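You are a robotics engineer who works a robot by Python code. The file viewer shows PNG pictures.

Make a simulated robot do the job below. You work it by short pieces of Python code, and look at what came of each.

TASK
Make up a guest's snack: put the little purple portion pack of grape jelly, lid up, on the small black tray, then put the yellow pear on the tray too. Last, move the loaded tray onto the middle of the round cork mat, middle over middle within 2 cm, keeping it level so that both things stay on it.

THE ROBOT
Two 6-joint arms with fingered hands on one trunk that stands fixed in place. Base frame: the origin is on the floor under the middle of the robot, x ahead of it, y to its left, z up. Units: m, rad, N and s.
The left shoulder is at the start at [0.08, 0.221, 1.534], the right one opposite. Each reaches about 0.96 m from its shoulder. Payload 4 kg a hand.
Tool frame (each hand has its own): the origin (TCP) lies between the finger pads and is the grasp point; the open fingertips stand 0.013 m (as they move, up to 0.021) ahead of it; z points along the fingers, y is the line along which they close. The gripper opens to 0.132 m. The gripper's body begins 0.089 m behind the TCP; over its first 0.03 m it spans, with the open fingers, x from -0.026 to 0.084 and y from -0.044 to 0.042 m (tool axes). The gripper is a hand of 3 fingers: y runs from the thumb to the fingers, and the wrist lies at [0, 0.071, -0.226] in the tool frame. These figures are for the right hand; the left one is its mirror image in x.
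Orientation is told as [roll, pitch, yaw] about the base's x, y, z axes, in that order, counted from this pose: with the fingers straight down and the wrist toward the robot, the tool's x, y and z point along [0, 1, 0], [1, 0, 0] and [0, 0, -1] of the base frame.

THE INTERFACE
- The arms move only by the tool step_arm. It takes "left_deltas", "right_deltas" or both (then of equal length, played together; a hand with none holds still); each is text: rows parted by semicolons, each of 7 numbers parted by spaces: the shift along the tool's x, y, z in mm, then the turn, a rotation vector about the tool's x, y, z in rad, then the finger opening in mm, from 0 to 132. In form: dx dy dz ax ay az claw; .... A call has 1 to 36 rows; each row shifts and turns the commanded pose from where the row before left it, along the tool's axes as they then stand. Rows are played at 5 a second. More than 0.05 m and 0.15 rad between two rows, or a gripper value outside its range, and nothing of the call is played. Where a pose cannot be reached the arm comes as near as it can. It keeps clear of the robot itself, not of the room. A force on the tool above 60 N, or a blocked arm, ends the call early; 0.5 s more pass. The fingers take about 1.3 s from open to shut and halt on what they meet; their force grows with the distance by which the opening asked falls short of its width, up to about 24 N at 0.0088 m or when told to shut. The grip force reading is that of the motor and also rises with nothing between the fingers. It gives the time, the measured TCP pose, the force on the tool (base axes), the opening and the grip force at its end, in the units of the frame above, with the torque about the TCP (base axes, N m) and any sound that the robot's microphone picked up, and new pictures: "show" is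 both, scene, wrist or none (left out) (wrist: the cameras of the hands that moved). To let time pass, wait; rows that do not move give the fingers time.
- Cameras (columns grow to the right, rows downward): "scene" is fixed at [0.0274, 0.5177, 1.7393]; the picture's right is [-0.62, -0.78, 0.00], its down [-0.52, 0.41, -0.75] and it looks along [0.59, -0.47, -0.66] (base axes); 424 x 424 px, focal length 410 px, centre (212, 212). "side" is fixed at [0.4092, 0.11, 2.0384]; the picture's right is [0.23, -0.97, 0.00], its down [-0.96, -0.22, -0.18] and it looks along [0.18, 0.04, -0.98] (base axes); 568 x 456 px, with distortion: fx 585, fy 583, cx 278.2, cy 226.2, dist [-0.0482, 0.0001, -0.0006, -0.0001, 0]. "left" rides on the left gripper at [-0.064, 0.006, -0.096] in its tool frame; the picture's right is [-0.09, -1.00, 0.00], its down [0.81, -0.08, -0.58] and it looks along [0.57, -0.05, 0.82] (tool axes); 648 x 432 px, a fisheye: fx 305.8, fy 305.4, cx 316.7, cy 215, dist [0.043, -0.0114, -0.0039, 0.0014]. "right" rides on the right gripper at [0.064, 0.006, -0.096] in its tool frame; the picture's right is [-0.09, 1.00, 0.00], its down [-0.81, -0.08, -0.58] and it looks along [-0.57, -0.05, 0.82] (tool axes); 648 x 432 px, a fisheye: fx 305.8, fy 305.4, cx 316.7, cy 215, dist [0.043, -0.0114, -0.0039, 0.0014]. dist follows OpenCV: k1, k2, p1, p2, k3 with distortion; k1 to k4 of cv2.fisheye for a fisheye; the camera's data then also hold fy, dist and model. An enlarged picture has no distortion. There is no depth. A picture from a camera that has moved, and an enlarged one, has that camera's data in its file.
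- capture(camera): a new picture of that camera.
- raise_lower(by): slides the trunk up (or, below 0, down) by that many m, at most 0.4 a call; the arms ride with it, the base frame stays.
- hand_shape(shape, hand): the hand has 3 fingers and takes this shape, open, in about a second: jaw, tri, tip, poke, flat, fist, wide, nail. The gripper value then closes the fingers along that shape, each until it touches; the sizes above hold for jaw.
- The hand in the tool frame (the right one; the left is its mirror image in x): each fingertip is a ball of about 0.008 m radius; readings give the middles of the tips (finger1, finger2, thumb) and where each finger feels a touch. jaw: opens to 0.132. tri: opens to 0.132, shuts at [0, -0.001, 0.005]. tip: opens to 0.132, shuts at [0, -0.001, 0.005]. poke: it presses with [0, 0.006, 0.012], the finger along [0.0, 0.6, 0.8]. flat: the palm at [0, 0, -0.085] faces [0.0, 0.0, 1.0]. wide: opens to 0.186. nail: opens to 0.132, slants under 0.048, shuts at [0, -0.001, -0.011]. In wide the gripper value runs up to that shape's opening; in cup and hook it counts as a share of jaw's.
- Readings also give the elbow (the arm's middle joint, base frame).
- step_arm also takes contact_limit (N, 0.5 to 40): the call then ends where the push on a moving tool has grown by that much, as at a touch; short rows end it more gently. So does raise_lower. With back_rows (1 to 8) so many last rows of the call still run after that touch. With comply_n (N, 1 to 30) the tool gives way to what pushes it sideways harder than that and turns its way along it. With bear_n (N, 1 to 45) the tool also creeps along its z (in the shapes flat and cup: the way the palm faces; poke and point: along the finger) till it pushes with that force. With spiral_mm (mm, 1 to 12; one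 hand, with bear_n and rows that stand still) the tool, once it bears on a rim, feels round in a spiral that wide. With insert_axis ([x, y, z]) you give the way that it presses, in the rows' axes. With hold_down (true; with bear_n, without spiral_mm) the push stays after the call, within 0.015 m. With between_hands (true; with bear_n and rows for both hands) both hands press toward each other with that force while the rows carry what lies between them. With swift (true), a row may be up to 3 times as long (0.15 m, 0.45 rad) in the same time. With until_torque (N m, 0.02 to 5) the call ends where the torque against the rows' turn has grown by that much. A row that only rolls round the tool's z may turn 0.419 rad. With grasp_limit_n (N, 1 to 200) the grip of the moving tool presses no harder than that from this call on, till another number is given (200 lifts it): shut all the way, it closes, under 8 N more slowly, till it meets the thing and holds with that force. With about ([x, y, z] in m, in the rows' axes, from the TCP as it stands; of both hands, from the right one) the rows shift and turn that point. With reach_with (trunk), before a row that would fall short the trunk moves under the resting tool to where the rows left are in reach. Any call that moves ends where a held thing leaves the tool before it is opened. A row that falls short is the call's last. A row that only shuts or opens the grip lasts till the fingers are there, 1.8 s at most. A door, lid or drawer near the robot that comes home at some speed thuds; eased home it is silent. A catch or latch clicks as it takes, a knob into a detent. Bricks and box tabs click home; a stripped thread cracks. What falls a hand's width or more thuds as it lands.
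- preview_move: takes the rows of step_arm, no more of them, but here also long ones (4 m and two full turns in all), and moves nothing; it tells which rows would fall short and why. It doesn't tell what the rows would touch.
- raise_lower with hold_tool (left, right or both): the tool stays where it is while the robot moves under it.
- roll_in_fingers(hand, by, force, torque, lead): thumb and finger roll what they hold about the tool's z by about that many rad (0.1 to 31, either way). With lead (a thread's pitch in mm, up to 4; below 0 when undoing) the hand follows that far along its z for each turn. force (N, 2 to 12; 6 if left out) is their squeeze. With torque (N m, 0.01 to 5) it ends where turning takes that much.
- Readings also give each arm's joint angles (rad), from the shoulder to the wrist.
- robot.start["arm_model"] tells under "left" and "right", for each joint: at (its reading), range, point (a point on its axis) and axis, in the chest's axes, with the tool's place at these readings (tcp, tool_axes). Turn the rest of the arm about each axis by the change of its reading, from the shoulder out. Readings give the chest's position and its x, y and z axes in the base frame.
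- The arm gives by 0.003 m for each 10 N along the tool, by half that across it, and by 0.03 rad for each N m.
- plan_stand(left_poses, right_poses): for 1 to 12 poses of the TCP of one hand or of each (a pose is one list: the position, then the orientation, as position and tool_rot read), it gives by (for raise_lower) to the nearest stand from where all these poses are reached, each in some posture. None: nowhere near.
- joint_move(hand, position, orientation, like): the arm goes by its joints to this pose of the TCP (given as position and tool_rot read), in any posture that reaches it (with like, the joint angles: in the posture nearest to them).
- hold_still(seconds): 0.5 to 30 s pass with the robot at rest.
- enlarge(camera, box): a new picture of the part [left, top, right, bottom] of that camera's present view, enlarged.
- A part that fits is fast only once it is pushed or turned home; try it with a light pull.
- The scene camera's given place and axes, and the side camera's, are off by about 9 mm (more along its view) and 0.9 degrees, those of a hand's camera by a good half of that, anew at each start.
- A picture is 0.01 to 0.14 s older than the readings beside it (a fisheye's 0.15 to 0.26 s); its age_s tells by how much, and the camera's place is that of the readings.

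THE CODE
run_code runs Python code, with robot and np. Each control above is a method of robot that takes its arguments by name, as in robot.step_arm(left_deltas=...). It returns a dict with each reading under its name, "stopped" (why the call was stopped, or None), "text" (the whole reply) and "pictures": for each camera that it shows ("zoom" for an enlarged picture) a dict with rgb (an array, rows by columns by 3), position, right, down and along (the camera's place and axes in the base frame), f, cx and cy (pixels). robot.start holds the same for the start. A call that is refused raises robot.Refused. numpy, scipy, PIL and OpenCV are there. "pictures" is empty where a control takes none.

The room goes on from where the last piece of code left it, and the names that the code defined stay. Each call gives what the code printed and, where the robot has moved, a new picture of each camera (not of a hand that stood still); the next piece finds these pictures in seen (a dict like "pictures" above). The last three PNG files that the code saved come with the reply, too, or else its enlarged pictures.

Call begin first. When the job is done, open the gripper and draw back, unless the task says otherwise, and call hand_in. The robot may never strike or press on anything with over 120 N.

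Request:
begin()

```text
The code runs in /workdir/runs/start0.
time: 0.0
left_position: [0.3639, 0.2206, 0.8018]
left_tool_rot: [0.0, 0.001, -0.001]
left_ft_force: [0.1, -0.1, 0.3]
left_ft_torque: [0.03, 0.01, -0.03]
left_grip_width: 0.132
left_gripper_force: 0.1
left_shape: jaw
left_fingertips: [[-0.0116, 0.074, 0.005], [0.012, 0.0738, 0.0047], [-0.0003, -0.0743, 0.0038]]
left_joint angles: [0.0, -0.009, 0.0, 1.299, 0.0, -1.988, 0.0]
left_elbow: [0.1162, 0.2169, 1.1596]
right_position: [0.3629, -0.2216, 0.8019]
right_tool_rot: [-0.001, 0.004, 0.0]
right_ft_force: [0.4, -0.9, -0.3]
right_ft_torque: [-0.02, 0.02, -0.01]
right_grip_width: 0.132
right_gripper_force: 0.1
right_shape: jaw
right_fingertips: [[0.0111, 0.0743, 0.0051], [-0.0117, 0.0748, 0.0048], [-0.0003, -0.0752, 0.0038]]
right_joint angles: [0.0, -0.009, 0.0, 1.3, 0.0, -1.99, 0.0]
right_elbow: [0.1156, -0.2212, 1.1593]
trunk travel left (down, up): [-0.787, 0.053]
chest position: [0.0016, -0.0001, 1.5338]
chest axes: [[1.0, 0.0, -0.0016], [0.0, 1.0, 0.0], [0.0016, 0.0, 1.0]]
at 0 s; pictures: scene, right, left, side
```

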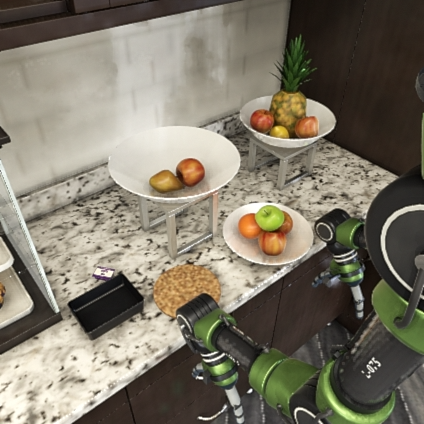

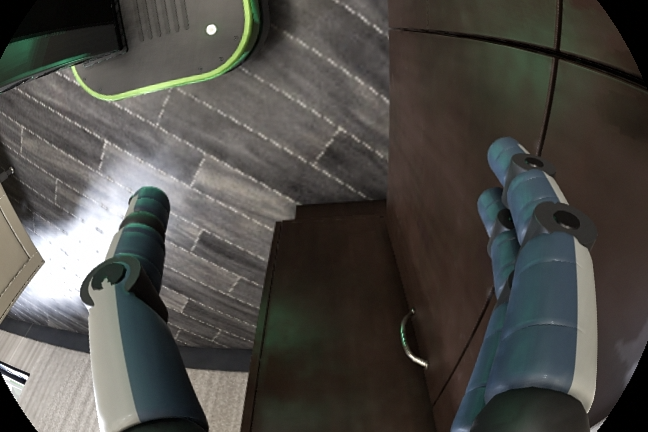

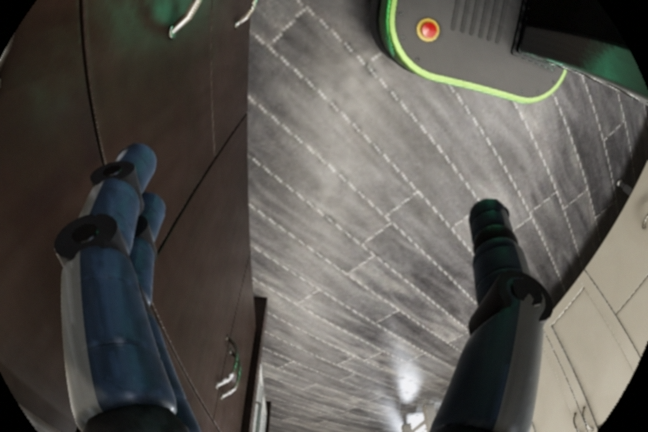

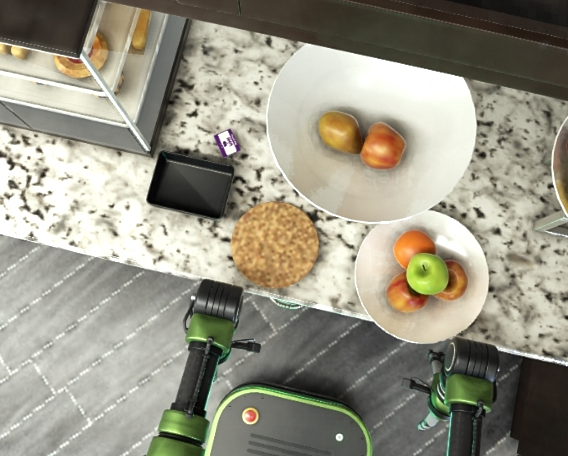

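```python
import json
from PIL import Image
print(robot.start.keys())
print({k:v for k,v in robot.start.items() if k not in ('pictures','text')})
for c,p in robot.start['pictures'].items():
    print(c,{k:v for k,v in p.items() if k!='rgb'})
r=robot.enlarge(camera='side',box=[130,100,290,260]); z1=r['pictures']['zoom']
Image.fromarray(z1['rgb']).save('a.png')
print({k:v for k,v in z1.items() if k!='rgb'}, z1['rgb'].shape)
r=robot.enlarge(camera='scene',box=[55,235,165,345]); z2=r['pictures']['zoom']
Image.fromarray(z2['rgb']).save('b.png')
print({k:v for k,v in z2.items() if k!='rgb'}, z2['rgb'].shape)
r=robot.enlarge(camera='scene',box=[100,115,250,265]); z3=r['pictures']['zoom']
Image.fromarray(z3['rgb']).save('c.png')
print({k:v for k,v in z3.items() if k!='rgb'}, z3['rgb'].shape)
```

```text
dict_keys(['stopped', 'text', 'time', 'left_position', 'left_tool_rot', 'left_ft_force', 'left_ft_torque', 'left_grip_width', 'left_gripper_force', 'left_shape', 'left_fingertips', 'left_joint angles', 'left_elbow', 'right_position', 'right_tool_rot', 'right_ft_force', 'right_ft_torque', 'right_grip_width', 'right_gripper_force', 'right_shape', 'right_fingertips', 'right_joint angles', 'right_elbow', 'trunk travel left (down, up)', 'chest position', 'chest axes', 'pictures', 'arm_model'])
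{'stopped': None, 'time': 0.0, 'left_position': [0.3639, 0.2206, 0.8018], 'left_tool_rot': [0.0, 0.001, -0.001], 'left_ft_force': [0.1, -0.1, 0.3], 'left_ft_torque': [0.03, 0.01, -0.03], 'left_grip_width': 0.132, 'left_gripper_force': 0.1, 'left_shape': 'jaw', 'left_fingertips': [[-0.0116, 0.074, 0.005], [0.012, 0.0738, 0.0047], [-0.0003, -0.0743, 0.0038]], 'left_joint angles': [0.0, -0.009, 0.0, 1.299, 0.0, -1.988, 0.0], 'left_elbow': [0.1162, 0.2169, 1.1596], 'right_position': [0.3629, -0.2216, 0.8019], 'right_tool_rot': [-0.001, 0.004, 0.0], 'right_ft_force': [0.4, -0.9, -0.3], 'right_ft_torque': [-0.02, 0.02, -0.01], 'right_grip_width': 0.132, 'right_gripper_force': 0.1, 'right_shape': 'jaw', 'right_fingertips': [[0.0111, 0.0743, 0.0051], [-0.0117, 0.0748, 0.0048], [-0.0003, -0.0752, 0.0038]], 'right_joint angles': [0.0, -0.009, 0.0, 1.3, 0.0, -1.99, 0.0], 'right_elbow': [0.1156, -0.2212, 1.1593], 'trunk travel left (down, up)': [-0.787, 0.053], 'chest position': [0.0016, -0.0001, 1.5338], 'chest axes': [[1.0, 0.0, -0.0016], [0.0, 1.0, 0.0], [0.0016, 0.0, 1.0]], 'arm_model': {'left': {'at': [0.0, -0.00838, 0.0, 1.2987, 0.0, -1.98793, 0.0], 'range': [[-1.8675, 1.8675], [-1.15192, 2.16421], [0.0, 0.0], [0.03491, 2.56563], [-2.86234, 2.86234], [-2.00713, 2.00713], [-3.00197, 3.00197]], 'point': [[0.0773, 0.2208, 0.1039], [0.0775, 0.2208, 0.0003], [0.0767, 0.2208, -0.1122], [0.1129, 0.2208, -0.375], [0.2077, 0.2208, -0.4416], [0.4313, 0.2208, -0.5056], [0.3864, 0.2208, -0.5593]], 'axis': [[-0.0016, 0.0, 1.0], [0.0, -1.0, 0.0], [0.0, 0.0, 0.0], [0.0, -1.0, 0.0], [-0.9614, 0.0, 0.2752], [0.0, -1.0, -0.0001], [0.6411, -0.0001, 0.7675]], 'slides': [False, False, False, False, False, False, False], 'tcp': [0.3611, 0.2208, -0.7313], 'tool_axes': [[0.0, 1.0, 0.0001], [1.0, 0.0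, 0.0022], [0.0022, 0.0001, -1.0]]}, 'right': {'at': [0.0, -0.00925, 0.0, 1.30079, 0.0, -1.98898, 0.0], 'range': [[-1.8675, 1.8675], [-1.15192, 2.16421], [0.0, 0.0], [0.03491, 2.56563], [-2.86234, 2.86234], [-2.00713, 2.00713], [-3.00197, 3.00197]], 'point': [[0.0773, -0.2209, 0.1039], [0.0775, -0.2209, 0.0003], [0.0766, -0.2208, -0.1122], [0.1126, -0.2208, -0.375], [0.2074, -0.2208, -0.4415], [0.4311, -0.2208, -0.5053], [0.3862, -0.2208, -0.559]], 'axis': [[0.0016, 0.0, -1.0], [0.0, -1.0, 0.0], [0.0, 0.0, 0.0], [0.0, -1.0, 0.0], [0.9617, 0.0, -0.2742], [0.0, -1.0, 0.0001], [-0.6411, -0.0001, -0.7675]], 'slides': [False, False, False, False, False, False, False], 'tcp': [0.3609, -0.2209, -0.731], 'tool_axes': [[0.0, 1.0, -0.0001], [1.0, 0.0, 0.0022], [0.0022, -0.0001, -1.0]]}}}
scene {'position': array([0.0274, 0.5177, 1.7393]), 'right': array([-0.6202, -0.7844,  0.    ]), 'down': array([-0.5187,  0.4101, -0.7502]), 'along': array([ 0.5884, -0.4653, -0.6613]), 'f': 409.6, 'cx': 212.0, 'cy': 212.0, 'age_s': 0.111}
right {'position': array([ 0.3685, -0.1577,  0.8978]), 'right': array([ 0.9957, -0.0925, -0.    ]), 'down': array([-0.0757, -0.8143,  0.5755]), 'along': array([-0.0533, -0.573 , -0.8177]), 'f': 305.8, 'cx': 316.7, 'cy': 215.0, 'fy': 305.4, 'dist': array([ 0.043 , -0.0114, -0.0039,  0.0014]), 'model': 'fisheye', 'age_s': 0.21}
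left {'position': array([0.369 , 0.1576, 0.8959]), 'right': array([-0.9958, -0.0918,  0.0026]), 'down': array([-0.0737,  0.815 ,  0.5746]), 'along': array([-0.0549,  0.5721, -0.8184]), 'f': 305.8, 'cx': 316.7, 'cy': 215.0, 'fy': 305.4, 'dist': array([ 0.043 , -0.0114, -0.0039,  0.0014]), 'model': 'fisheye', 'age_s': 0.234}
side {'position': array([0.4092, 0.11  , 2.0384]), 'right': array([ 0.2274, -0.9738,  0.    ]), 'down': array([-0.9578, -0.2237, -0.1808]), 'along': array([ 0.176 ,  0.0411, -0.9835]), 'f': 585.0, 'cx': 278.2, 'cy': 226.2, 'fy': 583.0, 'dist': array([-0.0482,  0.0001, -0.0006, -0.0001,  0.    ]), 'model': 'radial', 'age_s': 0.128}
{'position': array([0.4092, 0.11  , 2.0384]), 'right': array([ 0.2274, -0.9738,  0.    ]), 'down': array([-0.9578, -0.2237, -0.1808]), 'along': array([ 0.176 ,  0.0411, -0.9835]), 'f': 1643.3, 'cx': 476.5, 'cy': 357.3, 'age_s': 0.128} (453, 568, 3)
{'position': array([0.0274, 0.5177, 1.7393]), 'right': array([-0.6202, -0.7844,  0.    ]), 'down': array([-0.5187,  0.4101, -0.7502]), 'along': array([ 0.5884, -0.4653, -0.6613]), 'f': 1578.9, 'cx': 605.2, 'cy': -88.7, 'age_s': 0.111} (424, 424, 3)
{'position': array([0.0274, 0.5177, 1.7393]), 'right': array([-0.6202, -0.7844,  0.    ]), 'down': array([-0.5187,  0.4101, -0.7502]), 'along': array([ 0.5884, -0.4653, -0.6613]), 'f': 1157.9, 'cx': 316.6, 'cy': 274.2, 'age_s': 0.111} (424, 424, 3)
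at 0 s; pictures: a.png, b.png, c.png
```

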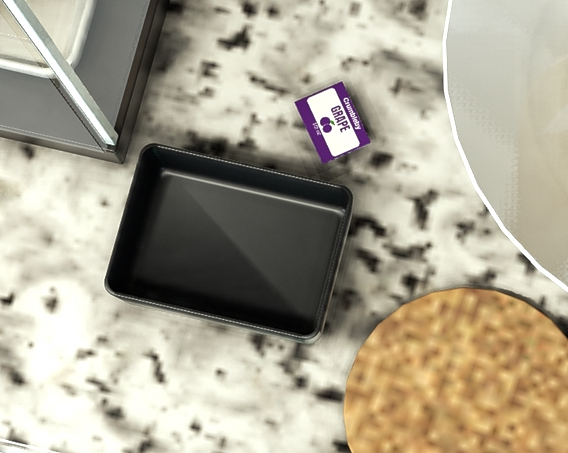

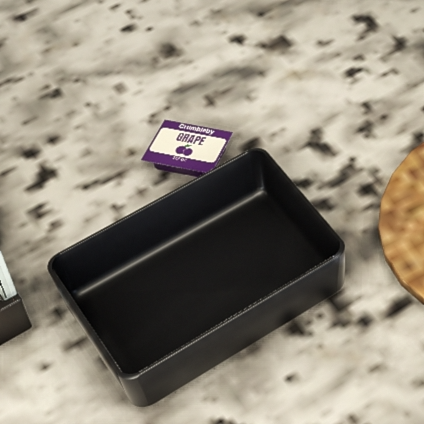

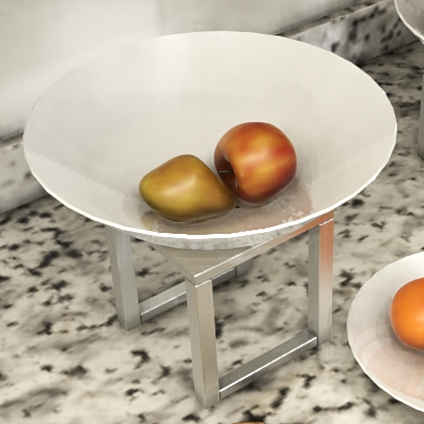

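```python
import cv2
from scipy.spatial.transform import Rotation as Rot
np.set_printoptions(precision=4,suppress=True)
def ray(p,u,v):
    fx=p['f']; fy=p.get('fy',fx)
    m=p.get('model')
    K=np.array([[fx,0,p['cx']],[0,fy,p['cy']],[0,0,1.]])
    if m=='fisheye':
        x,y=cv2.fisheye.undistortPoints(np.array([[[u,v]]],float),K,np.array(p['dist'],float))[0,0]
    elif m=='radial':
        x,y=cv2.undistortPoints(np.array([[[u,v]]],float),K,np.array(p['dist'],float))[0,0]
    else:
        x,y=(u-p['cx'])/fx,(v-p['cy'])/fy
    d=np.array(p['along'])+x*np.array(p['right'])+y*np.array(p['down'])
    return np.array(p['position']),d/np.linalg.norm(d)
def onz(p,u,v,z):
    o,d=ray(p,u,v); return o+d*(z-o[2])/d[2]
def tri(*obs):
    A=np.zeros((3,3));b=np.zeros(3);rs=[]
    for p,u,v in obs:
        o,d=ray(p,u,v); M=np.eye(3)-np.outer(d,d); A+=M;b+=M@o; rs.append((o,M))
    X=np.linalg.solve(A,b)
    return X,[round(float(np.linalg.norm(M@(X-o))),4) for o,M in rs]
def proj(p,X):
    X=np.atleast_2d(np.array(X,float))-np.array(p['position'])
    C=np.stack([X@np.array(p['right']),X@np.array(p['down']),X@np.array(p['along'])],1)
    fx=p['f']; fy=p.get('fy',fx)
    K=np.array([[fx,0,p['cx']],[0,fy,p['cy']],[0,0,1.]])
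    m=p.get('model')
    if m=='fisheye':
        return cv2.fisheye.projectPoints(C[None],np.zeros(3),np.zeros(3),K,np.array(p['dist'],float))[0][0]
    d=np.array(p['dist'],float) if m=='radial' else np.zeros(5)
    return cv2.projectPoints(C,np.zeros(3),np.zeros(3),K,d)[0][:,0]
print('jelly corners')
for a,b in [((294,102),(143,159)),((343,81),(164,120)),((371,142),(237,132)),((323,163),(212,173))]:
    print(tri((z1,*a),(z2,*b)))
print('tray')
for a,b in [((146,145),(48,263)),((352,190),(258,148)),((319,337),(345,247)),((106,291),(130,376))]:
    print(tri((z1,*a),(z2,*b)))
S=robot.start['pictures']
print('pear',tri((S['side'],339,131),(S['scene'],166,181)))
print('apple',tri((S['side'],382,146),(S['scene'],190,172)))
print('mat',tri((S['side'],275,245),(S['scene'],187,291)))
print('green',tri((S['side'],427,273),(S['scene'],269,218)))
r=robot.enlarge(camera='scene',box=[230,30,350,190]); z4=r['pictures']['zoom']
Image.fromarray(z4['rgb']).save('a.png')
r=robot.enlarge(camera='side',box=[300,80,420,190]); z5=r['pictures']['zoom']
Image.fromarray(z5['rgb']).save('b.png')
r=robot.enlarge(camera='side',box=[220,190,330,300]); z6=r['pictures']['zoom']
Image.fromarray(z6['rgb']).save('c.png')
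```

```text
jelly corners
(array([0.7679, 0.3313, 0.8994]), [0.0024, 0.0024])
(array([0.7937, 0.3022, 0.8953]), [0.0036, 0.0036])
(array([0.7513, 0.2694, 0.898 ]), [0.0018, 0.0018])
(array([0.7284, 0.2998, 0.8985]), [0.0025, 0.0025])
tray
(array([0.7053, 0.4204, 0.925 ]), [0.0025, 0.0025])
(array([0.7074, 0.2716, 0.9231]), [0.0031, 0.0031])
(array([0.5999, 0.2685, 0.9255]), [0.0037, 0.0037])
(array([0.5954, 0.4171, 0.9323]), [0.0018, 0.0018])
pear (array([0.7592, 0.0878, 1.1039]), [0.0013, 0.0013])
apple (array([0.752 , 0.0139, 1.1028]), [0.0038, 0.0038])
mat (array([0.5789, 0.1585, 0.89  ]), [0.004, 0.004])
green (array([ 0.5788, -0.1244,  0.9845]), [0.0054, 0.0054])
at 0 s; pictures: a.png, b.png, c.png
```

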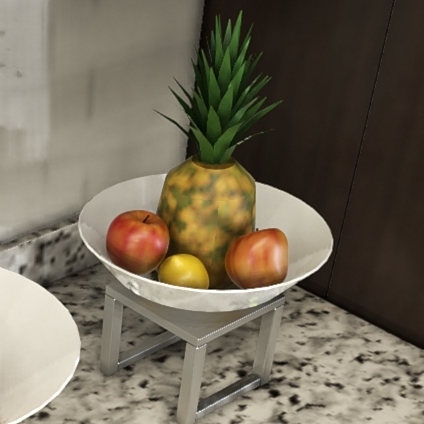

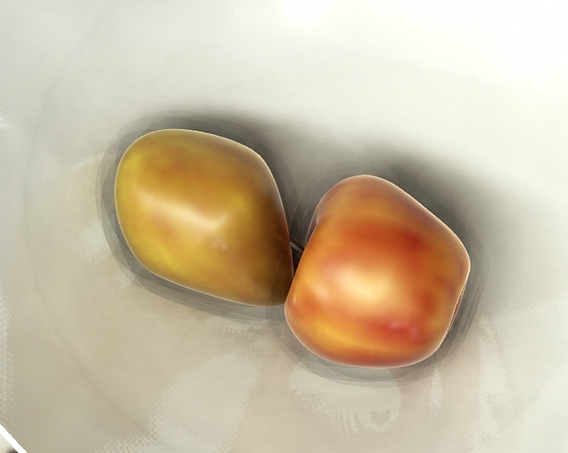

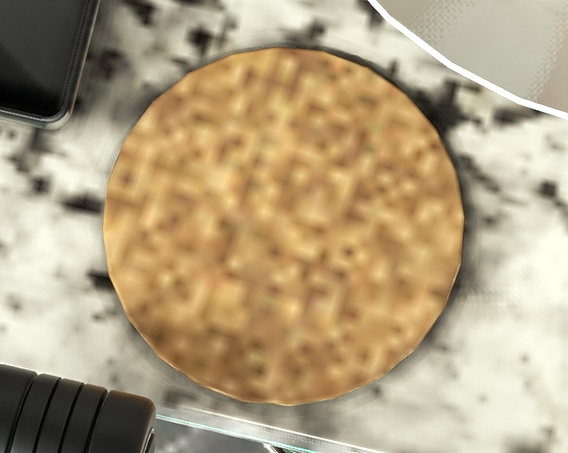

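```python
from scipy.optimize import least_squares
def up(p,name,k=2):
    im=Image.fromarray(p['rgb']); im=im.resize((im.width*k,im.height*k),Image.LANCZOS); im.save(name)
up(S['side'],'a.png'); up(S['scene'],'b.png')
obs=[(S['side'],267,120),(S['side'],372,222),(S['side'],476,120),(S['side'],300,195),(S['side'],445,195),(S['side'],290,60)]+[(z3,24,140),(z3,210,31),(z3,397,125),(z3,210,237),(z3,100,222),(z3,340,202)]
def fitc(obs,x0):
    def f(x):
        return [np.linalg.norm(onz(p,u,v,x[2])[:2]-x[:2])-x[3] for p,u,v in obs]
    s=least_squares(f,x0); return s.x,s.fun
print(fitc(obs,[0.75,0.05,1.17,0.17]))
for z in (0.88,0.885,0.89):
    print(z,[onz(S['side'],u,v,z) for u,v in [(0,239),(200,283),(350,318),(560,362)]],[onz(S['scene'],u,v,z) for u,v in [(76,420),(177,345),(240,302)]])
```

```text
(array([0.7744, 0.043 , 1.1481, 0.1673]), array([-0.0009,  0.0029,  0.0034,  0.0036,  0.0029, -0.0033,  0.0044,
       -0.0033, -0.0035, -0.0025,  0.0014, -0.0049]))
0.88 [array([0.4623, 0.7016, 0.88  ]), array([0.4695, 0.2831, 0.88  ]), array([ 0.4696, -0.0205,  0.88  ]), array([ 0.4776, -0.4407,  0.88  ])] [array([0.4651, 0.5205, 0.88  ]), array([0.4765, 0.2659, 0.88  ]), array([0.4768, 0.0717, 0.88  ])]
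0.885 [array([0.4621, 0.6991, 0.885 ]), array([0.4692, 0.2824, 0.885 ]), array([ 0.4694, -0.0199,  0.885 ]), array([ 0.4773, -0.4383,  0.885 ])] [array([0.4626, 0.5205, 0.885 ]), array([0.4739, 0.2674, 0.885 ]), array([0.4742, 0.0743, 0.885 ])]
0.89 [array([0.4618, 0.6965, 0.89  ]), array([0.469 , 0.2816, 0.89  ]), array([ 0.4691, -0.0193,  0.89  ]), array([ 0.477 , -0.4359,  0.89  ])] [array([0.46  , 0.5205, 0.89  ]), array([0.4713, 0.2689, 0.89  ]), array([0.4715, 0.0769, 0.89  ])]
at 0 s; pictures: a.png, b.png
```

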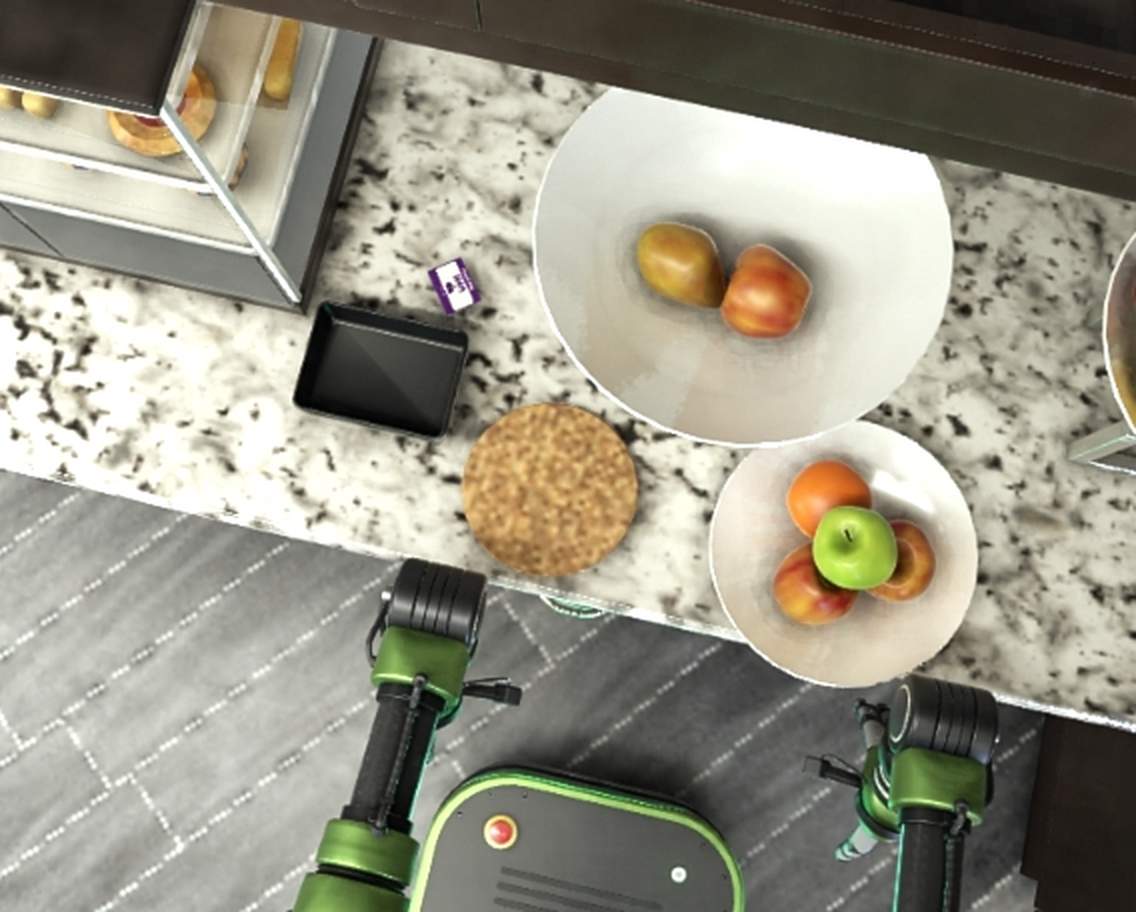

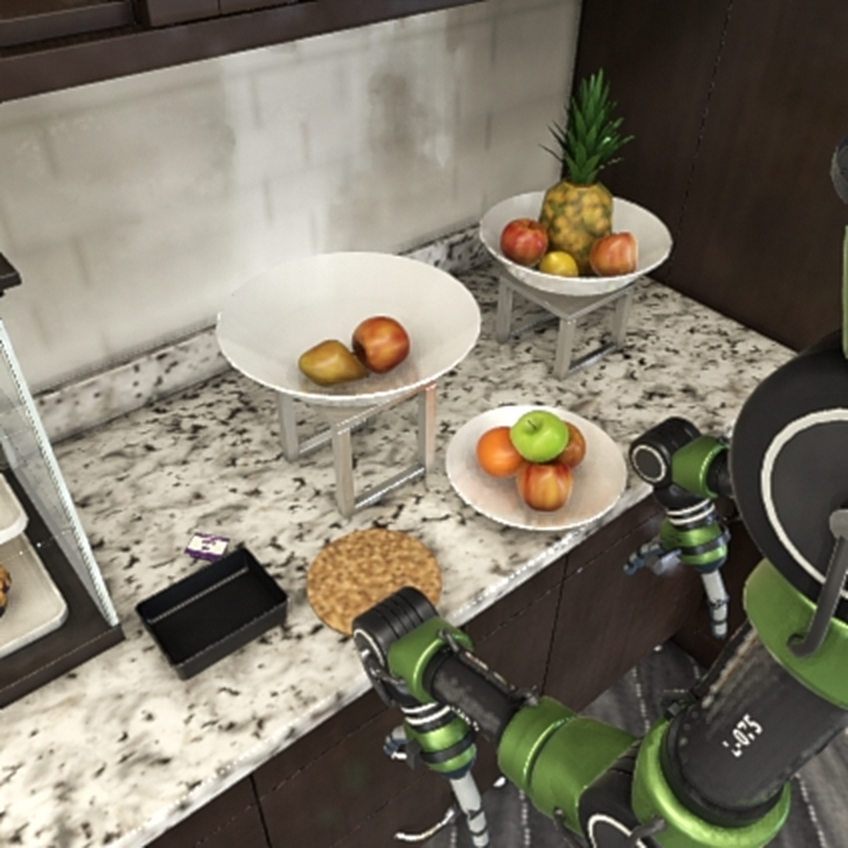

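```python
def plane(p,a,b):
    o,d1=ray(p,*a);o,d2=ray(p,*b);n=np.cross(d1,d2);n/=np.linalg.norm(n);return n,n@o
n1,c1=plane(S['side'],(190,19),(568,100)); n2,c2=plane(S['scene'],(0,50),(245,0))
for y in (0.4,0.2,0,-0.2):
    print('cab',y,np.linalg.solve(np.array([n1,n2,[0,1,0]]),[c1,c2,y]))
print('case base',tri((S['side'],152.5,155),(S['scene'],61,314)))
print('case top',tri((S['side'],81.5,54),(S['scene'],10,139)))
print('case back', onz(S['side'],190,19,0.9))
print('stand leg', onz(S['scene'],173,258,0.885), onz(S['scene'],145,231,0.885), onz(S['scene'],215,237,0.885))
obs=[(S['side'],355,272),(S['side'],421,343),(S['side'],488,276),(S['side'],425,210)]+[(S['scene'],223,234),(S['scene'],270,264),(S['scene'],313,234),(S['scene'],262,203)]
print(fitc(obs,[0.58,-0.12,0.95,0.12]))
R0=np.array([[0,1,0],[1,0,0],[0,0,-1.]]).T
def Rof(rpy): return Rot.from_euler('xyz',rpy).as_matrix()@R0
def rpyof(R): return Rot.from_matrix(R@R0.T).as_euler('xyz')
AM=robot.start['arm_model']
def fk(q,hand='left',chest=None):
    m=AM[hand]; chest=np.array([0.0016,0,1.5338]) if chest is None else np.array(chest)
    R=np.eye(3);t=np.zeros(3);pts=[]
    for i in range(7):
        a=np.array(m['axis'][i]);p=np.array(m['point'][i])
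        pts.append(R@p+t+chest)
        if np.linalg.norm(a)<.5: continue
        Ri=Rot.from_rotvec(a/np.linalg.norm(a)*(q[i]-m['at'][i])).as_matrix()
        t=t+R@(p-Ri@p);R=R@Ri
    return R@np.array(m['tcp'])+t+chest,R@np.array(m['tool_axes']).T,np.array(pts)
def ik(p,R,q0,hand='left',chest=None):
    m=AM[hand];idx=[0,1,3,4,5,6];rg=np.array(m['range'])[idx]
    def f(x):
        q=np.zeros(7);q[idx]=x;pp,RR,_=fk(q,hand,chest)
        return np.r_[pp-p,0.3*Rot.from_matrix(RR@R.T).as_rotvec()]
    s=least_squares(f,np.clip(np.array(q0)[idx],rg[:,0]+1e-4,rg[:,1]-1e-4),bounds=(rg[:,0],rg[:,1]))
    q=np.zeros(7);q[idx]=s.x;return q,np.linalg.norm(s.fun)
q0=robot.start['left_joint angles']
print(fk(q0))
```

```text
cab 0.4 [0.6782 0.4    1.5266]
cab 0.2 [0.6813 0.2    1.5225]
cab 0 [0.6845 0.     1.5183]
cab -0.2 [ 0.6876 -0.2     1.5142]
case base (array([0.6996, 0.4417, 0.906 ]), [0.0044, 0.0044])
case top (array([0.6778, 0.4167, 1.3906]), [0.0013, 0.0013])
case back [1.009  0.4432 0.9   ]
stand leg [0.7025 0.1229 0.885 ] [0.8445 0.1275 0.885 ] [ 0.6946 -0.0212  0.885 ]
(array([ 0.5809, -0.1277,  0.9308,  0.1265]), array([-0.0019,  0.0056,  0.0036, -0.0032,  0.0059, -0.0035, -0.0047,
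       -0.0017]))
(array([0.3623, 0.2208, 0.8024]), array([[ 0.    ,  1.    ,  0.0018],
       [ 1.    ,  0.    ,  0.0001],
       [ 0.0001,  0.0018, -1.    ]]), array([[0.0789, 0.2208, 1.6377],
       [0.0791, 0.2208, 1.5341],
       [0.0782, 0.2208, 1.4216],
       [0.1143, 0.2208, 1.1588],
       [0.209 , 0.2208, 1.0921],
       [0.4326, 0.2208, 1.0281],
       [0.3877, 0.2208, 0.9744]]))
at 0 s; pictures: none, as the robot has not moved
```

```python
ZT=0.885
def sd_box(P,lo,hi):
    lo=np.array(lo);hi=np.array(hi);c=(lo+hi)/2;h=(hi-lo)/2
    q=np.abs(P-c)-h
    return np.linalg.norm(np.maximum(q,0),axis=1)+np.minimum(q.max(1),0)
def sd_seg2(r,z,a,b):
    P=np.stack([r,z],1);a=np.array(a);b=np.array(b);t=np.clip((P-a)@(b-a)/((b-a)@(b-a)),0,1)
    return np.linalg.norm(P-a-t[:,None]*(b-a),axis=1)
def obst(P):
    r=np.linalg.norm(P[:,:2]-[0.774,0.043],axis=1)
    r2=np.linalg.norm(P[:,:2]-[0.581,-0.128],axis=1)
    return dict(counter=sd_box(P,[0.465,-1,0.0],[1.2,1.5,ZT]),
      cab=sd_box(P,[0.66,-1,1.51],[1.2,1.5,2.4]),
      case=np.minimum(sd_box(P,[0.69,0.432,ZT],[1.1,1.0,1.39]),sd_box(P,[0.675,0.415,1.36],[1.1,1.0,1.40])),
      bowl=np.minimum(sd_seg2(r,P[:,2],(0.06,1.07),(0.169,1.15)),sd_seg2(r,P[:,2],(0.0,1.07),(0.06,1.07))),
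      stand=sd_box(P,[0.69,-0.035,ZT],[0.86,0.135,1.06]),
      plate=np.minimum(sd_seg2(r2,P[:,2],(0,0.93),(0.13,0.935)),np.linalg.norm(P-[0.58,-0.125,0.94],axis=1)-0.09))
def body(q,hand='left',chest=None,op=0.06):
    p,R,J=fk(q,hand,chest); s=-1 if hand=='left' else 1
    L=[]
    for t in np.linspace(0,1,5): L.append(('upper',J[1]+(J[3]-J[1])*t,0.075))
    for t in np.linspace(0,1,3): L.append(('elbow',J[3]+(J[4]-J[3])*t,0.07))
    for t in np.linspace(0,1,6): L.append(('fore',J[4]+(J[5]-J[4])*t,0.05))
    L.append(('wrist',J[5],0.062)); L.append(('flange',J[6],0.048))
    L.append(('palm',p+R@[0,0,-0.12],0.046)); L.append(('cam',p+R@[s*0.068,0.006,-0.105],0.024))
    for sg in (1,-1):
        for x in ((0.012,-0.012) if sg>0 else (0,)):
            L.append(('tip',p+R@[x,sg*(op/2+0.008),0.005],0.008))
            L.append(('knuckle',p+R@[x,sg*(op/4+0.03),-0.04],0.014))
    return L
def clear(q,hand='left',chest=None,op=0.06,skip=()):
    L=[l for l in body(q,hand,chest,op) if l[0] not in skip];P=np.array([l[1] for l in L]);rr=np.array([l[2] for l in L])
    out={}
    for k,d in obst(P).items():
        i=np.argmin(d-rr);out[k]=(round(float((d-rr)[i]),3),L[i][0])
    return out
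D=np.deg2rad
for name,p,yaws in [('jelly',[0.76,0.30,0.90],[128,-142]),('tray',[0.652,0.344,0.92],[90,120,135,150,180,-90]),('pear',[0.759,0.088,1.10],[140,153]),('mat',[0.579,0.158,0.92],[135,150,160,180])]:
  for yaw in yaws:
    for dz in (-0.15,-0.25):
        ch=[0.0016,0,1.5338+dz]
        sols=[]
        for s4,s5,s6 in [(0,-1,2.5),(0,-1,-2.5),(2.5,1,0),(-2.5,1,0)]:
            q,e=ik(np.array(p),Rof([0,0,D(yaw)]),[0,0.8,0,1.0,s4,s5,s6],chest=ch)
            if e<1e-3 and not any(np.allclose(q,s,atol=0.01) for s in sols): sols.append(q)
        print(name,yaw,dz,[np.round(s,2) for s in sols], {k:v for k,v in clear(sols[0],chest=ch,skip=('tip','knuckle')).items() if v[0]<0.06} if sols else None)
```

```text
jelly 128 -0.15 [array([ 0.21,  0.86,  0.  ,  0.69,  0.65, -1.27,  1.92]), array([ 0.21,  0.86,  0.  ,  0.69, -2.49,  1.27, -1.22])] {'case': (0.014, 'wrist')}
jelly 128 -0.25 [array([ 0.21,  0.87,  0.  ,  0.97,  0.62, -1.5 ,  2.09]), array([ 0.21,  0.87,  0.  ,  0.97, -2.52,  1.5 , -1.05])] {'case': (0.014, 'wrist')}
jelly -142 -0.15 [array([ 0.06,  0.74,  0.  ,  0.91, -0.43, -1.09, -2.45]), array([0.06, 0.74, 0.  , 0.91, 2.72, 1.09, 0.69])] {'case': (0.058, 'cam'), 'bowl': (-0.001, 'wrist')}
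jelly -142 -0.25 [array([ 0.06,  0.78,  0.  ,  1.13, -0.39, -1.33, -2.56]), array([0.06, 0.78, 0.  , 1.13, 2.76, 1.33, 0.58])] {'case': (0.058, 'cam'), 'bowl': (-0.001, 'wrist')}
tray 90 -0.15 [array([ 0.33,  0.67,  0.  ,  1.11,  0.71, -1.94,  1.45]), array([ 0.33,  0.67,  0.  ,  1.11, -2.43,  1.94, -1.69])] {'case': (-0.02, 'wrist')}
tray 90 -0.25 [] None
tray 120 -0.15 [array([ 0.33,  0.55,  0.  ,  1.3 ,  0.69, -1.67,  1.9 ]), array([ 0.33,  0.55,  0.  ,  1.3 , -2.46,  1.67, -1.24])] {'case': (0.016, 'wrist')}
tray 120 -0.25 [array([ 0.33,  0.64,  0.  ,  1.46,  0.72, -1.86,  2.06]), array([ 0.33,  0.64,  0.  ,  1.46, -2.42,  1.86, -1.08])] {'case': (0.016, 'wrist')}
tray 135 -0.15 [array([ 0.32,  0.5 ,  0.  ,  1.39,  0.61, -1.54,  2.13]), array([ 0.32,  0.5 ,  0.  ,  1.39, -2.53,  1.54, -1.01])] {'case': (0.012, 'cam')}
tray 135 -0.25 [array([ 0.32,  0.59,  0.  ,  1.54,  0.62, -1.74,  2.27]), array([ 0.32,  0.59,  0.  ,  1.54, -2.52,  1.74, -0.87])] {'case': (0.012, 'cam')}
tray 150 -0.15 [array([ 0.3 ,  0.46,  0.  ,  1.45,  0.5 , -1.42,  2.37]), array([ 0.3 ,  0.46,  0.  ,  1.46, -2.64,  1.42, -0.77])] {'case': (0.004, 'cam')}
tray 150 -0.25 [array([ 0.3 ,  0.56,  0.  ,  1.61,  0.49, -1.64,  2.49]), array([ 0.3 ,  0.56,  0.  ,  1.61, -2.65,  1.64, -0.66])] {'case': (0.004, 'cam')}
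tray 180 -0.15 [array([ 0.24,  0.41,  0.  ,  1.53,  0.16, -1.27,  2.91])] {'case': (0.024, 'cam')}
tray 180 -0.25 [array([ 0.24,  0.51,  0.  ,  1.68,  0.15, -1.51,  2.95])] {'case': (0.024, 'cam')}
tray -90 -0.15 [array([0.09, 0.57, 0.  , 1.27, 2.44, 1.72, 1.32]), array([ 0.09,  0.57,  0.  ,  1.27, -0.7 , -1.72, -1.82])] {'case': (0.05, 'palm'), 'bowl': (0.03, 'wrist')}
tray -90 -0.25 [array([ 0.09,  0.65,  0.  ,  1.43, -0.74, -1.9 , -1.98]), array([0.09, 0.65, 0.  , 1.43, 2.4 , 1.9 , 1.16])] {'case': (0.05, 'palm'), 'bowl': (0.03, 'wrist')}
pear 140 -0.15 [array([-0.14,  0.91,  0.  ,  1.2 ,  0.35, -1.5 ,  2.67]), array([-0.14,  0.9 ,  0.  ,  1.2 , -2.79,  1.5 , -0.47])] {'bowl': (0.059, 'cam')}
pear 140 -0.25 [array([-0.14,  1.06,  0.  ,  1.21,  0.35, -1.65,  2.72]), array([-0.14,  1.06,  0.  ,  1.21, -2.79,  1.65, -0.42])] {'bowl': (0.035, 'elbow')}
pear 153 -0.15 [array([-0.16,  0.89,  0.  ,  1.24,  0.2 , -1.46,  2.88])] {'bowl': (0.056, 'cam')}
pear 153 -0.25 [array([-0.16,  1.04,  0.  ,  1.25,  0.2 , -1.62,  2.91])] {'bowl': (0.035, 'elbow')}
mat 135 -0.15 [array([-0.03,  0.24,  0.  ,  1.79,  0.46, -1.49,  2.47]), array([-0.03,  0.24,  0.  ,  1.79, -2.68,  1.49, -0.67])] {'bowl': (0.053, 'flange')}
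mat 135 -0.25 [array([-0.03,  0.36,  0.  ,  1.93,  0.46, -1.73,  2.59]), array([-0.03,  0.36,  0.  ,  1.93, -2.68,  1.73, -0.55])] {'bowl': (0.053, 'flange')}
mat 150 -0.15 [array([-0.06,  0.21,  0.  ,  1.82,  0.29, -1.4 ,  2.73]), array([-0.06,  0.21,  0.  ,  1.82, -2.85,  1.4 , -0.41])] {'bowl': (0.053, 'flange')}
mat 150 -0.25 [array([-0.06,  0.34,  0.  ,  1.97,  0.29, -1.66,  2.81]), array([-0.06,  0.34,  0.  ,  1.97, -2.85,  1.66, -0.34])] {'bowl': (0.053, 'flange')}
mat 160 -0.15 [array([-0.09,  0.2 ,  0.  ,  1.84,  0.17, -1.36,  2.91])] {'bowl': (0.053, 'flange')}
mat 160 -0.25 [array([-0.09,  0.33,  0.  ,  1.98,  0.17, -1.63,  2.95])] {'bowl': (0.053, 'flange')}
mat 180 -0.15 [] None
mat 180 -0.25 [] None
at 0 s; pictures: none, as the robot has not moved
```

```python
ST={'r':robot.start}
def pose(hand='left'):
    r=ST['r']; return np.array(r[hand+'_position']),Rof(r[hand+'_tool_rot'])
def rows_from(p0,Rc,poses,ops):
    rows=[];p=p0.copy();R=Rc.copy()
    for (pn,Rn),op in zip(poses,ops):
        d=R.T@(pn-p)*1000; a=Rot.from_matrix(R.T@Rn).as_rotvec()
        rows.append(' '.join(f'{x:.2f}' for x in d)+' '+' '.join(f'{x:.5f}' for x in a)+f' {op:.1f}')
        p,R=pn,Rn
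    return ';'.join(rows)
def interp(p0,Ra,p1,Rb,ds=0.03,da=0.1,n=None):
    a=Rot.from_matrix(Ra.T@Rb).as_rotvec()
    if n is None: n=max(1,int(np.ceil(max(np.linalg.norm(p1-p0)/ds,np.linalg.norm(a)/da))))
    return [(p0+(p1-p0)*t,Ra@Rot.from_rotvec(a*t).as_matrix()) for t in np.arange(1,n+1)/n]
def rep(r,hand='left'):
    print('t',r['time'],'stop',r['stopped'],'p',r[hand+'_position'],'rpy',np.round(np.rad2deg(r[hand+'_tool_rot']),1),'F',r[hand+'_ft_force'],'T',r[hand+'_ft_torque'],'w',r[hand+'_grip_width'],'gf',r[hand+'_gripper_force'],'q',r[hand+'_joint angles'],'chest',r['chest position'])
    ex=[l for l in r['text'].split('\n') if not any(l.startswith(k) for k in ('time','left_','right_','trunk travel','chest '))]
    ex+=[l for l in r['text'].split('\n') if l.startswith(hand) and ('touch' in l)]
    if ex: print('   ',ex)
OP={'left':132,'right':132}
def path(poses,op=None,hand='left',still=0,**kw):
    p0,Ra=pose(hand)
    if op is not None: OP[hand]=op
    poses=list(poses)+[poses[-1]]*still
    r=robot.step_arm(**{hand+'_deltas':rows_from(p0,Ra,poses,[OP[hand]]*len(poses))},**kw)
    ST['r']=r;rep(r,hand);return r
def go(p=None,R=None,op=None,hand='left',ds=0.03,da=0.1,n=None,**kw):
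    p0,Ra=pose(hand)
    p=p0 if p is None else np.array(p,float); R=Ra if R is None else R
    return path(interp(p0,Ra,p,R,ds,da,n),op,hand,**kw)
def Y(yaw,pitch=0,roll=0): return Rof([D(roll),D(pitch),D(yaw)])
print(robot.preview_move(left_deltas='0 -100 0 0 0 0 132',right_deltas='0 -100 0 0 0 0 132')['text'])
r=robot.step_arm(left_deltas=';'.join(['0 -25 0 0 0 0 132']*4),right_deltas=';'.join(['0 -25 0 0 0 0 132']*4))
ST['r']=r;rep(r);rep(r,'right')
print(r['text'])
```

```text
every row is in reach
left fingertips at the last pose, as now bent (base frame): [[0.337, 0.209, 0.797], [0.337, 0.233, 0.797], [0.188, 0.221, 0.798]]
right fingertips at the last pose, as now bent (base frame): [[0.337, -0.209, 0.797], [0.337, -0.233, 0.797], [0.188, -0.221, 0.798]]
t 1.4 stop None p [0.2666, 0.2215, 0.805] rpy [ 0.   0.1 -0.1] F [-0.4, 0.6, 0.5] T [-0.01, 0.02, 0.01] w 0.132 gf 0.0 q [0.003, -0.264, 0.0, 1.55, -0.002, -1.984, -0.003] chest [0.0011, 0.0001, 1.535]
    ["left joints allow a turn about the tool's z of: [2.793, -1.571]", "right joints allow a turn about the tool's z of: [1.396, -2.793]"]
t 1.4 stop None p [0.2621, -0.2198, 0.7992] rpy [-0.1  0.1  0. ] F [-0.3, -0.7, 0.2] T [0.01, 0.0, 0.0] w 0.132 gf 0.0 q [-0.005, -0.269, 0.0, 1.543, 0.003, -1.972, 0.005] chest [0.0011, 0.0001, 1.535]
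    ["left joints allow a turn about the tool's z of: [2.793, -1.571]", "right joints allow a turn about the tool's z of: [1.396, -2.793]"]
time: 1.4
left_position: [0.2666, 0.2215, 0.805]
left_tool_rot: [0.0, 0.001, -0.001]
left_ft_force: [-0.4, 0.6, 0.5]
left_ft_torque: [-0.01, 0.02, 0.01]
left_grip_width: 0.132
left_gripper_force: 0.0
left_shape: jaw
left_fingertips: [[-0.0116, 0.074, 0.005], [0.012, 0.0738, 0.0047], [-0.0003, -0.0743, 0.0038]]
left_joint angles: [0.003, -0.264, 0.0, 1.55, -0.002, -1.984, -0.003]
left_elbow: [0.0174, 0.2194, 1.1625]
right_position: [0.2621, -0.2198, 0.7992]
right_tool_rot: [-0.001, 0.002, 0.0]
right_ft_force: [-0.3, -0.7, 0.2]
right_ft_torque: [0.01, 0.0, 0.0]
right_grip_width: 0.132
right_gripper_force: 0.0
right_shape: jaw
right_fingertips: [[0.0111, 0.0743, 0.0051], [-0.0117, 0.0748, 0.0048], [-0.0003, -0.0752, 0.0038]]
right_joint angles: [-0.005, -0.269, 0.0, 1.543, 0.003, -1.972, 0.005]
right_elbow: [0.0159, -0.2205, 1.1626]
left joints allow a turn about the tool's z of: [2.793, -1.571]
right joints allow a turn about the tool's z of: [1.396, -2.793]
trunk travel left (down, up): [-0.787, 0.053]
chest position: [0.0011, 0.0001, 1.535]
chest axes: [[1.0, 0.0, -0.0004], [0.0, 1.0, 0.0], [0.0004, 0.0, 1.0]]
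at 1 s; pictures: scene, right, left, side
```

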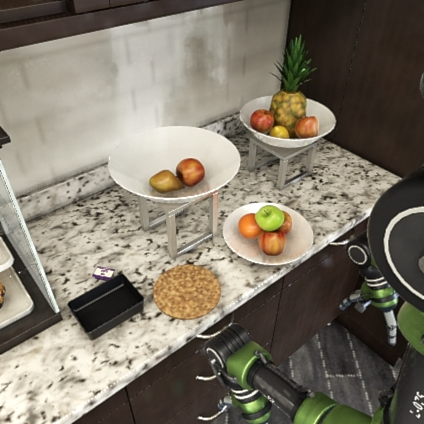

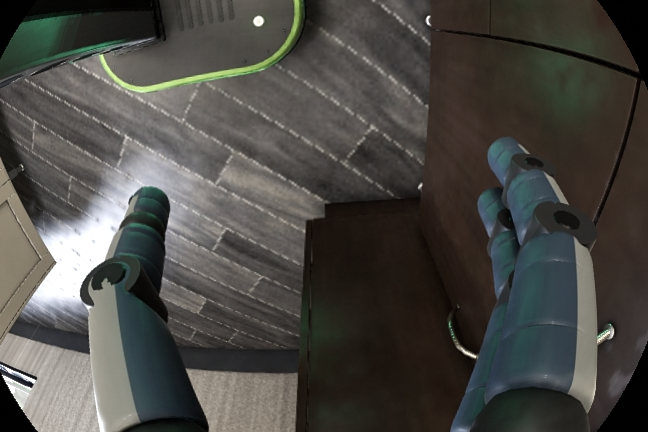

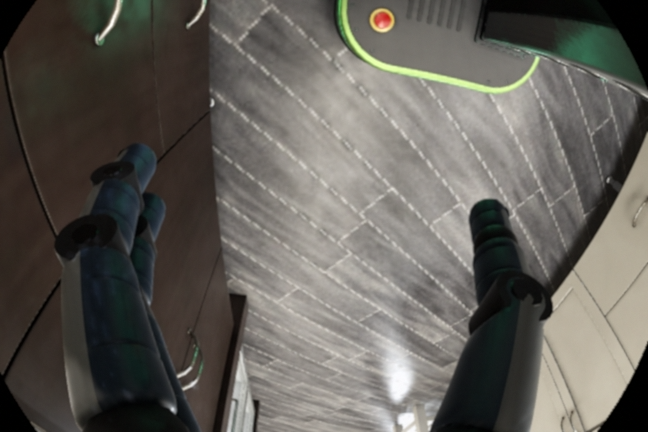

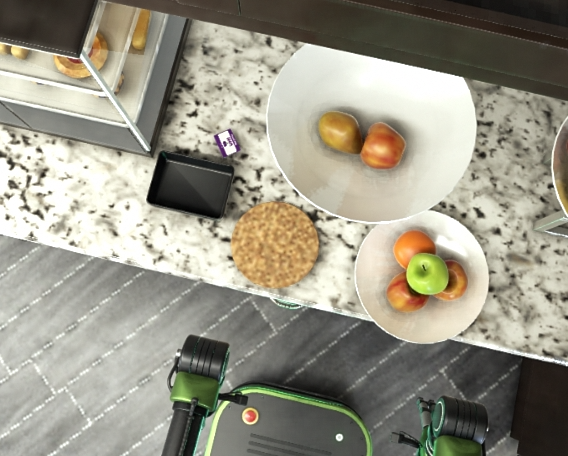

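```python
def qnow(hand='left'): return np.array(ST['r'][hand+'_joint angles'])
def chest(): return np.array(ST['r']['chest position'])
qa=qnow()
qb,e=ik(np.array([0.36,0.25,1.02]),Y(90),[0,0,0,1.8,0.6,-1.7,1.6],chest=chest());print(qb,e)
qc,e=ik(np.array([0.55,0.27,1.06]),Y(135),[0,0,0,1.8,0.6,-1.7,2.2],chest=chest());print(qc,e)
def jpath(qs,ns):
    out=[]
    for a,b,n in zip(qs[:-1],qs[1:],ns):
        out+= [a+(b-a)*t for t in np.arange(1,n+1)/n]
    return out
Q=jpath([qa,qb,qc],[18,12])
for q in Q:
    p,R,J=fk(q,chest=chest()); c=clear(q,chest=chest(),op=0.132)
    print(np.round(q,2),np.round(p,3),np.round(np.rad2deg(rpyof(R))),min(c.items(),key=lambda kv:kv[1][0]))
poses=[fk(q,chest=chest())[:2] for q in Q]
print(robot.preview_move(left_deltas=rows_from(*pose(),poses,[132]*len(poses)))['text'])
```

```text
[ 0.3198 -0.2182  0.      2.1301  0.7393 -2.0071  1.5545] 0.012416161542805669
[ 0.2311  0.1865  0.      1.8234  0.5781 -1.5918  2.2639] 2.119747958801758e-09
[ 0.02 -0.26  0.    1.58  0.04 -1.99  0.08] [0.278 0.223 0.814] [ 1. -2.  5.] ('counter', (0.104, 'tip'))
[ 0.04 -0.26  0.    1.61  0.08 -1.99  0.17] [0.29  0.225 0.824] [ 1. -4. 11.] ('counter', (0.092, 'tip'))
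[ 0.06 -0.26  0.    1.65  0.12 -1.99  0.26] [0.301 0.228 0.834] [ 2. -5. 16.] ('counter', (0.082, 'tip'))
[ 0.07 -0.25  0.    1.68  0.16 -1.99  0.34] [0.31  0.23  0.844] [ 2. -7. 22.] ('counter', (0.073, 'tip'))
[ 0.09 -0.25  0.    1.71  0.2  -1.99  0.43] [0.319 0.233 0.855] [ 1. -8. 27.] ('counter', (0.066, 'tip'))
[ 0.11 -0.25  0.    1.74  0.25 -1.99  0.52] [0.327 0.235 0.866] [ 1. -9. 33.] ('counter', (0.061, 'tip'))
[ 0.13 -0.25  0.    1.78  0.29 -1.99  0.6 ] [0.334 0.238 0.877] [ 1. -9. 38.] ('counter', (0.057, 'tip'))
[ 0.14 -0.24  0.    1.81  0.33 -1.99  0.69] [0.34  0.24  0.888] [ 0. -9. 44.] ('counter', (0.056, 'tip'))
[ 0.16 -0.24  0.    1.84  0.37 -2.    0.78] [0.346 0.242 0.9  ] [ -0. -10.  49.] ('counter', (0.058, 'tip'))
[ 0.18 -0.24  0.    1.87  0.41 -2.    0.86] [0.35  0.244 0.912] [-1. -9. 54.] ('counter', (0.063, 'tip'))
[ 0.2  -0.24  0.    1.9   0.45 -2.    0.95] [0.354 0.245 0.924] [-1. -9. 59.] ('counter', (0.07, 'tip'))
[ 0.21 -0.23  0.    1.94  0.49 -2.    1.04] [0.357 0.246 0.936] [-2. -8. 64.] ('counter', (0.079, 'tip'))
[ 0.23 -0.23  0.    1.97  0.53 -2.    1.12] [0.359 0.247 0.949] [-2. -7. 69.] ('counter', (0.089, 'tip'))
[ 0.25 -0.23  0.    2.    0.57 -2.    1.21] [0.361 0.247 0.962] [-2. -6. 74.] ('counter', (0.1, 'tip'))
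[ 0.27 -0.23  0.    2.03  0.62 -2.    1.29] [0.362 0.247 0.974] [-2. -5. 78.] ('counter', (0.111, 'tip'))
[ 0.28 -0.22  0.    2.07  0.66 -2.    1.38] [0.362 0.247 0.987] [-2. -4. 83.] ('counter', (0.123, 'tip'))
[ 0.3  -0.22  0.    2.1   0.7  -2.01  1.47] [0.362 0.246 1.001] [-2. -2. 87.] ('counter', (0.135, 'tip'))
[ 0.32 -0.22  0.    2.13  0.74 -2.01  1.55] [0.361 0.244 1.014] [-1. -1. 91.] ('counter', (0.148, 'tip'))
[ 0.31 -0.18  0.    2.1   0.73 -1.97  1.61] [0.376 0.249 1.014] [-1. -1. 95.] ('counter', (0.14, 'tip'))
[ 0.31 -0.15  0.    2.08  0.71 -1.94  1.67] [0.391 0.253 1.016] [-1. -2. 99.] ('counter', (0.13, 'tip'))
[ 0.3  -0.12  0.    2.05  0.7  -1.9   1.73] [0.406 0.257 1.017] [ -0.  -2. 102.] ('counter', (0.124, 'tip'))
[ 0.29 -0.08  0.    2.03  0.69 -1.87  1.79] [0.422 0.261 1.02 ] [ -0.  -3. 106.] ('counter', (0.12, 'tip'))
[ 0.28 -0.05  0.    2.    0.67 -1.83  1.85] [0.437 0.264 1.023] [ -0.  -3. 110.] ('counter', (0.121, 'tip'))
[ 0.28 -0.02  0.    1.98  0.66 -1.8   1.91] [0.453 0.266 1.026] [ -0.  -3. 113.] ('counter', (0.125, 'tip'))
[ 0.27  0.02  0.    1.95  0.65 -1.76  1.97] [0.469 0.268 1.03 ] [ -0.  -3. 117.] ('counter', (0.129, 'tip'))
[ 0.26  0.05  0.    1.93  0.63 -1.73  2.03] [0.485 0.269 1.035] [ -0.  -3. 121.] ('counter', (0.134, 'tip'))
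[ 0.25  0.09  0.    1.9   0.62 -1.7   2.09] [0.501 0.27  1.041] [ -0.  -2. 124.] ('bowl', (0.13, 'knuckle'))
[ 0.25  0.12  0.    1.87  0.6  -1.66  2.15] [0.517 0.271 1.046] [ -0.  -2. 128.] ('bowl', (0.115, 'knuckle'))
[ 0.24  0.15  0.    1.85  0.59 -1.63  2.2 ] [0.533 0.271 1.053] [ -0.  -1. 131.] ('bowl', (0.101, 'knuckle'))
[ 0.23  0.19  0.    1.82  0.58 -1.59  2.26] [0.55 0.27 1.06] [ -0.   0. 135.] ('bowl', (0.086, 'knuckle'))
every row is in reach
left fingertips at the last pose, as now bent (base frame): [[0.502, 0.33, 1.052], [0.485, 0.314, 1.052], [0.599, 0.217, 1.053]]
at 1 s; pictures: scene, side
```

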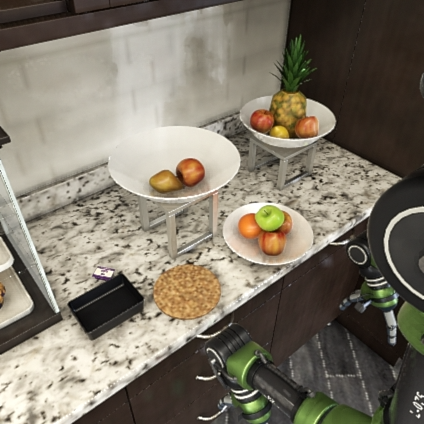

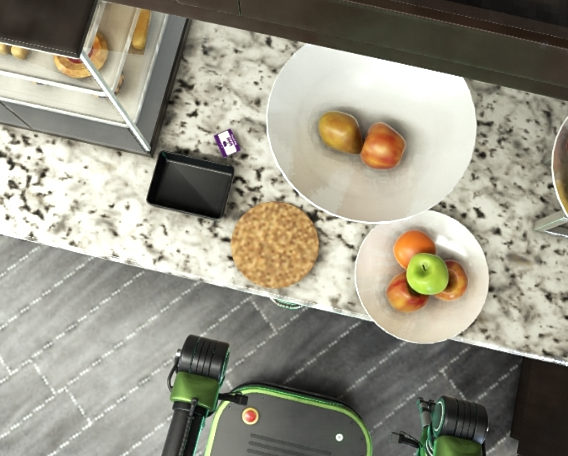

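```python
qb2=qb.copy(); qb2[5]=-1.95; qb2[1]=-0.28; qb2[3]=2.16
Q=jpath([qa,qb2,qc],[18,14])
poses=[fk(q,chest=chest())[:2] for q in Q]
print(min(min(v[0] for v in clear(q,chest=chest(),op=0.06).values()) for q in Q))
r=path(poses,op=60)
```

```text
0.087
t 9.3 stop None p [0.5464, 0.2688, 1.0581] rpy [ -0.2  -0.1 134.9] F [-0.3, -0.3, 0.5] T [-0.01, 0.01, -0.02] w 0.06 gf 0.0 q [0.232, 0.169, 0.0, 1.85, 0.578, -1.595, 2.264] chest [0.0023, -0.0003, 1.5345]
    ["left joints allow a turn about the tool's z of: [0.698, -0.698]"]
at 9 s; pictures: scene, left, side
```

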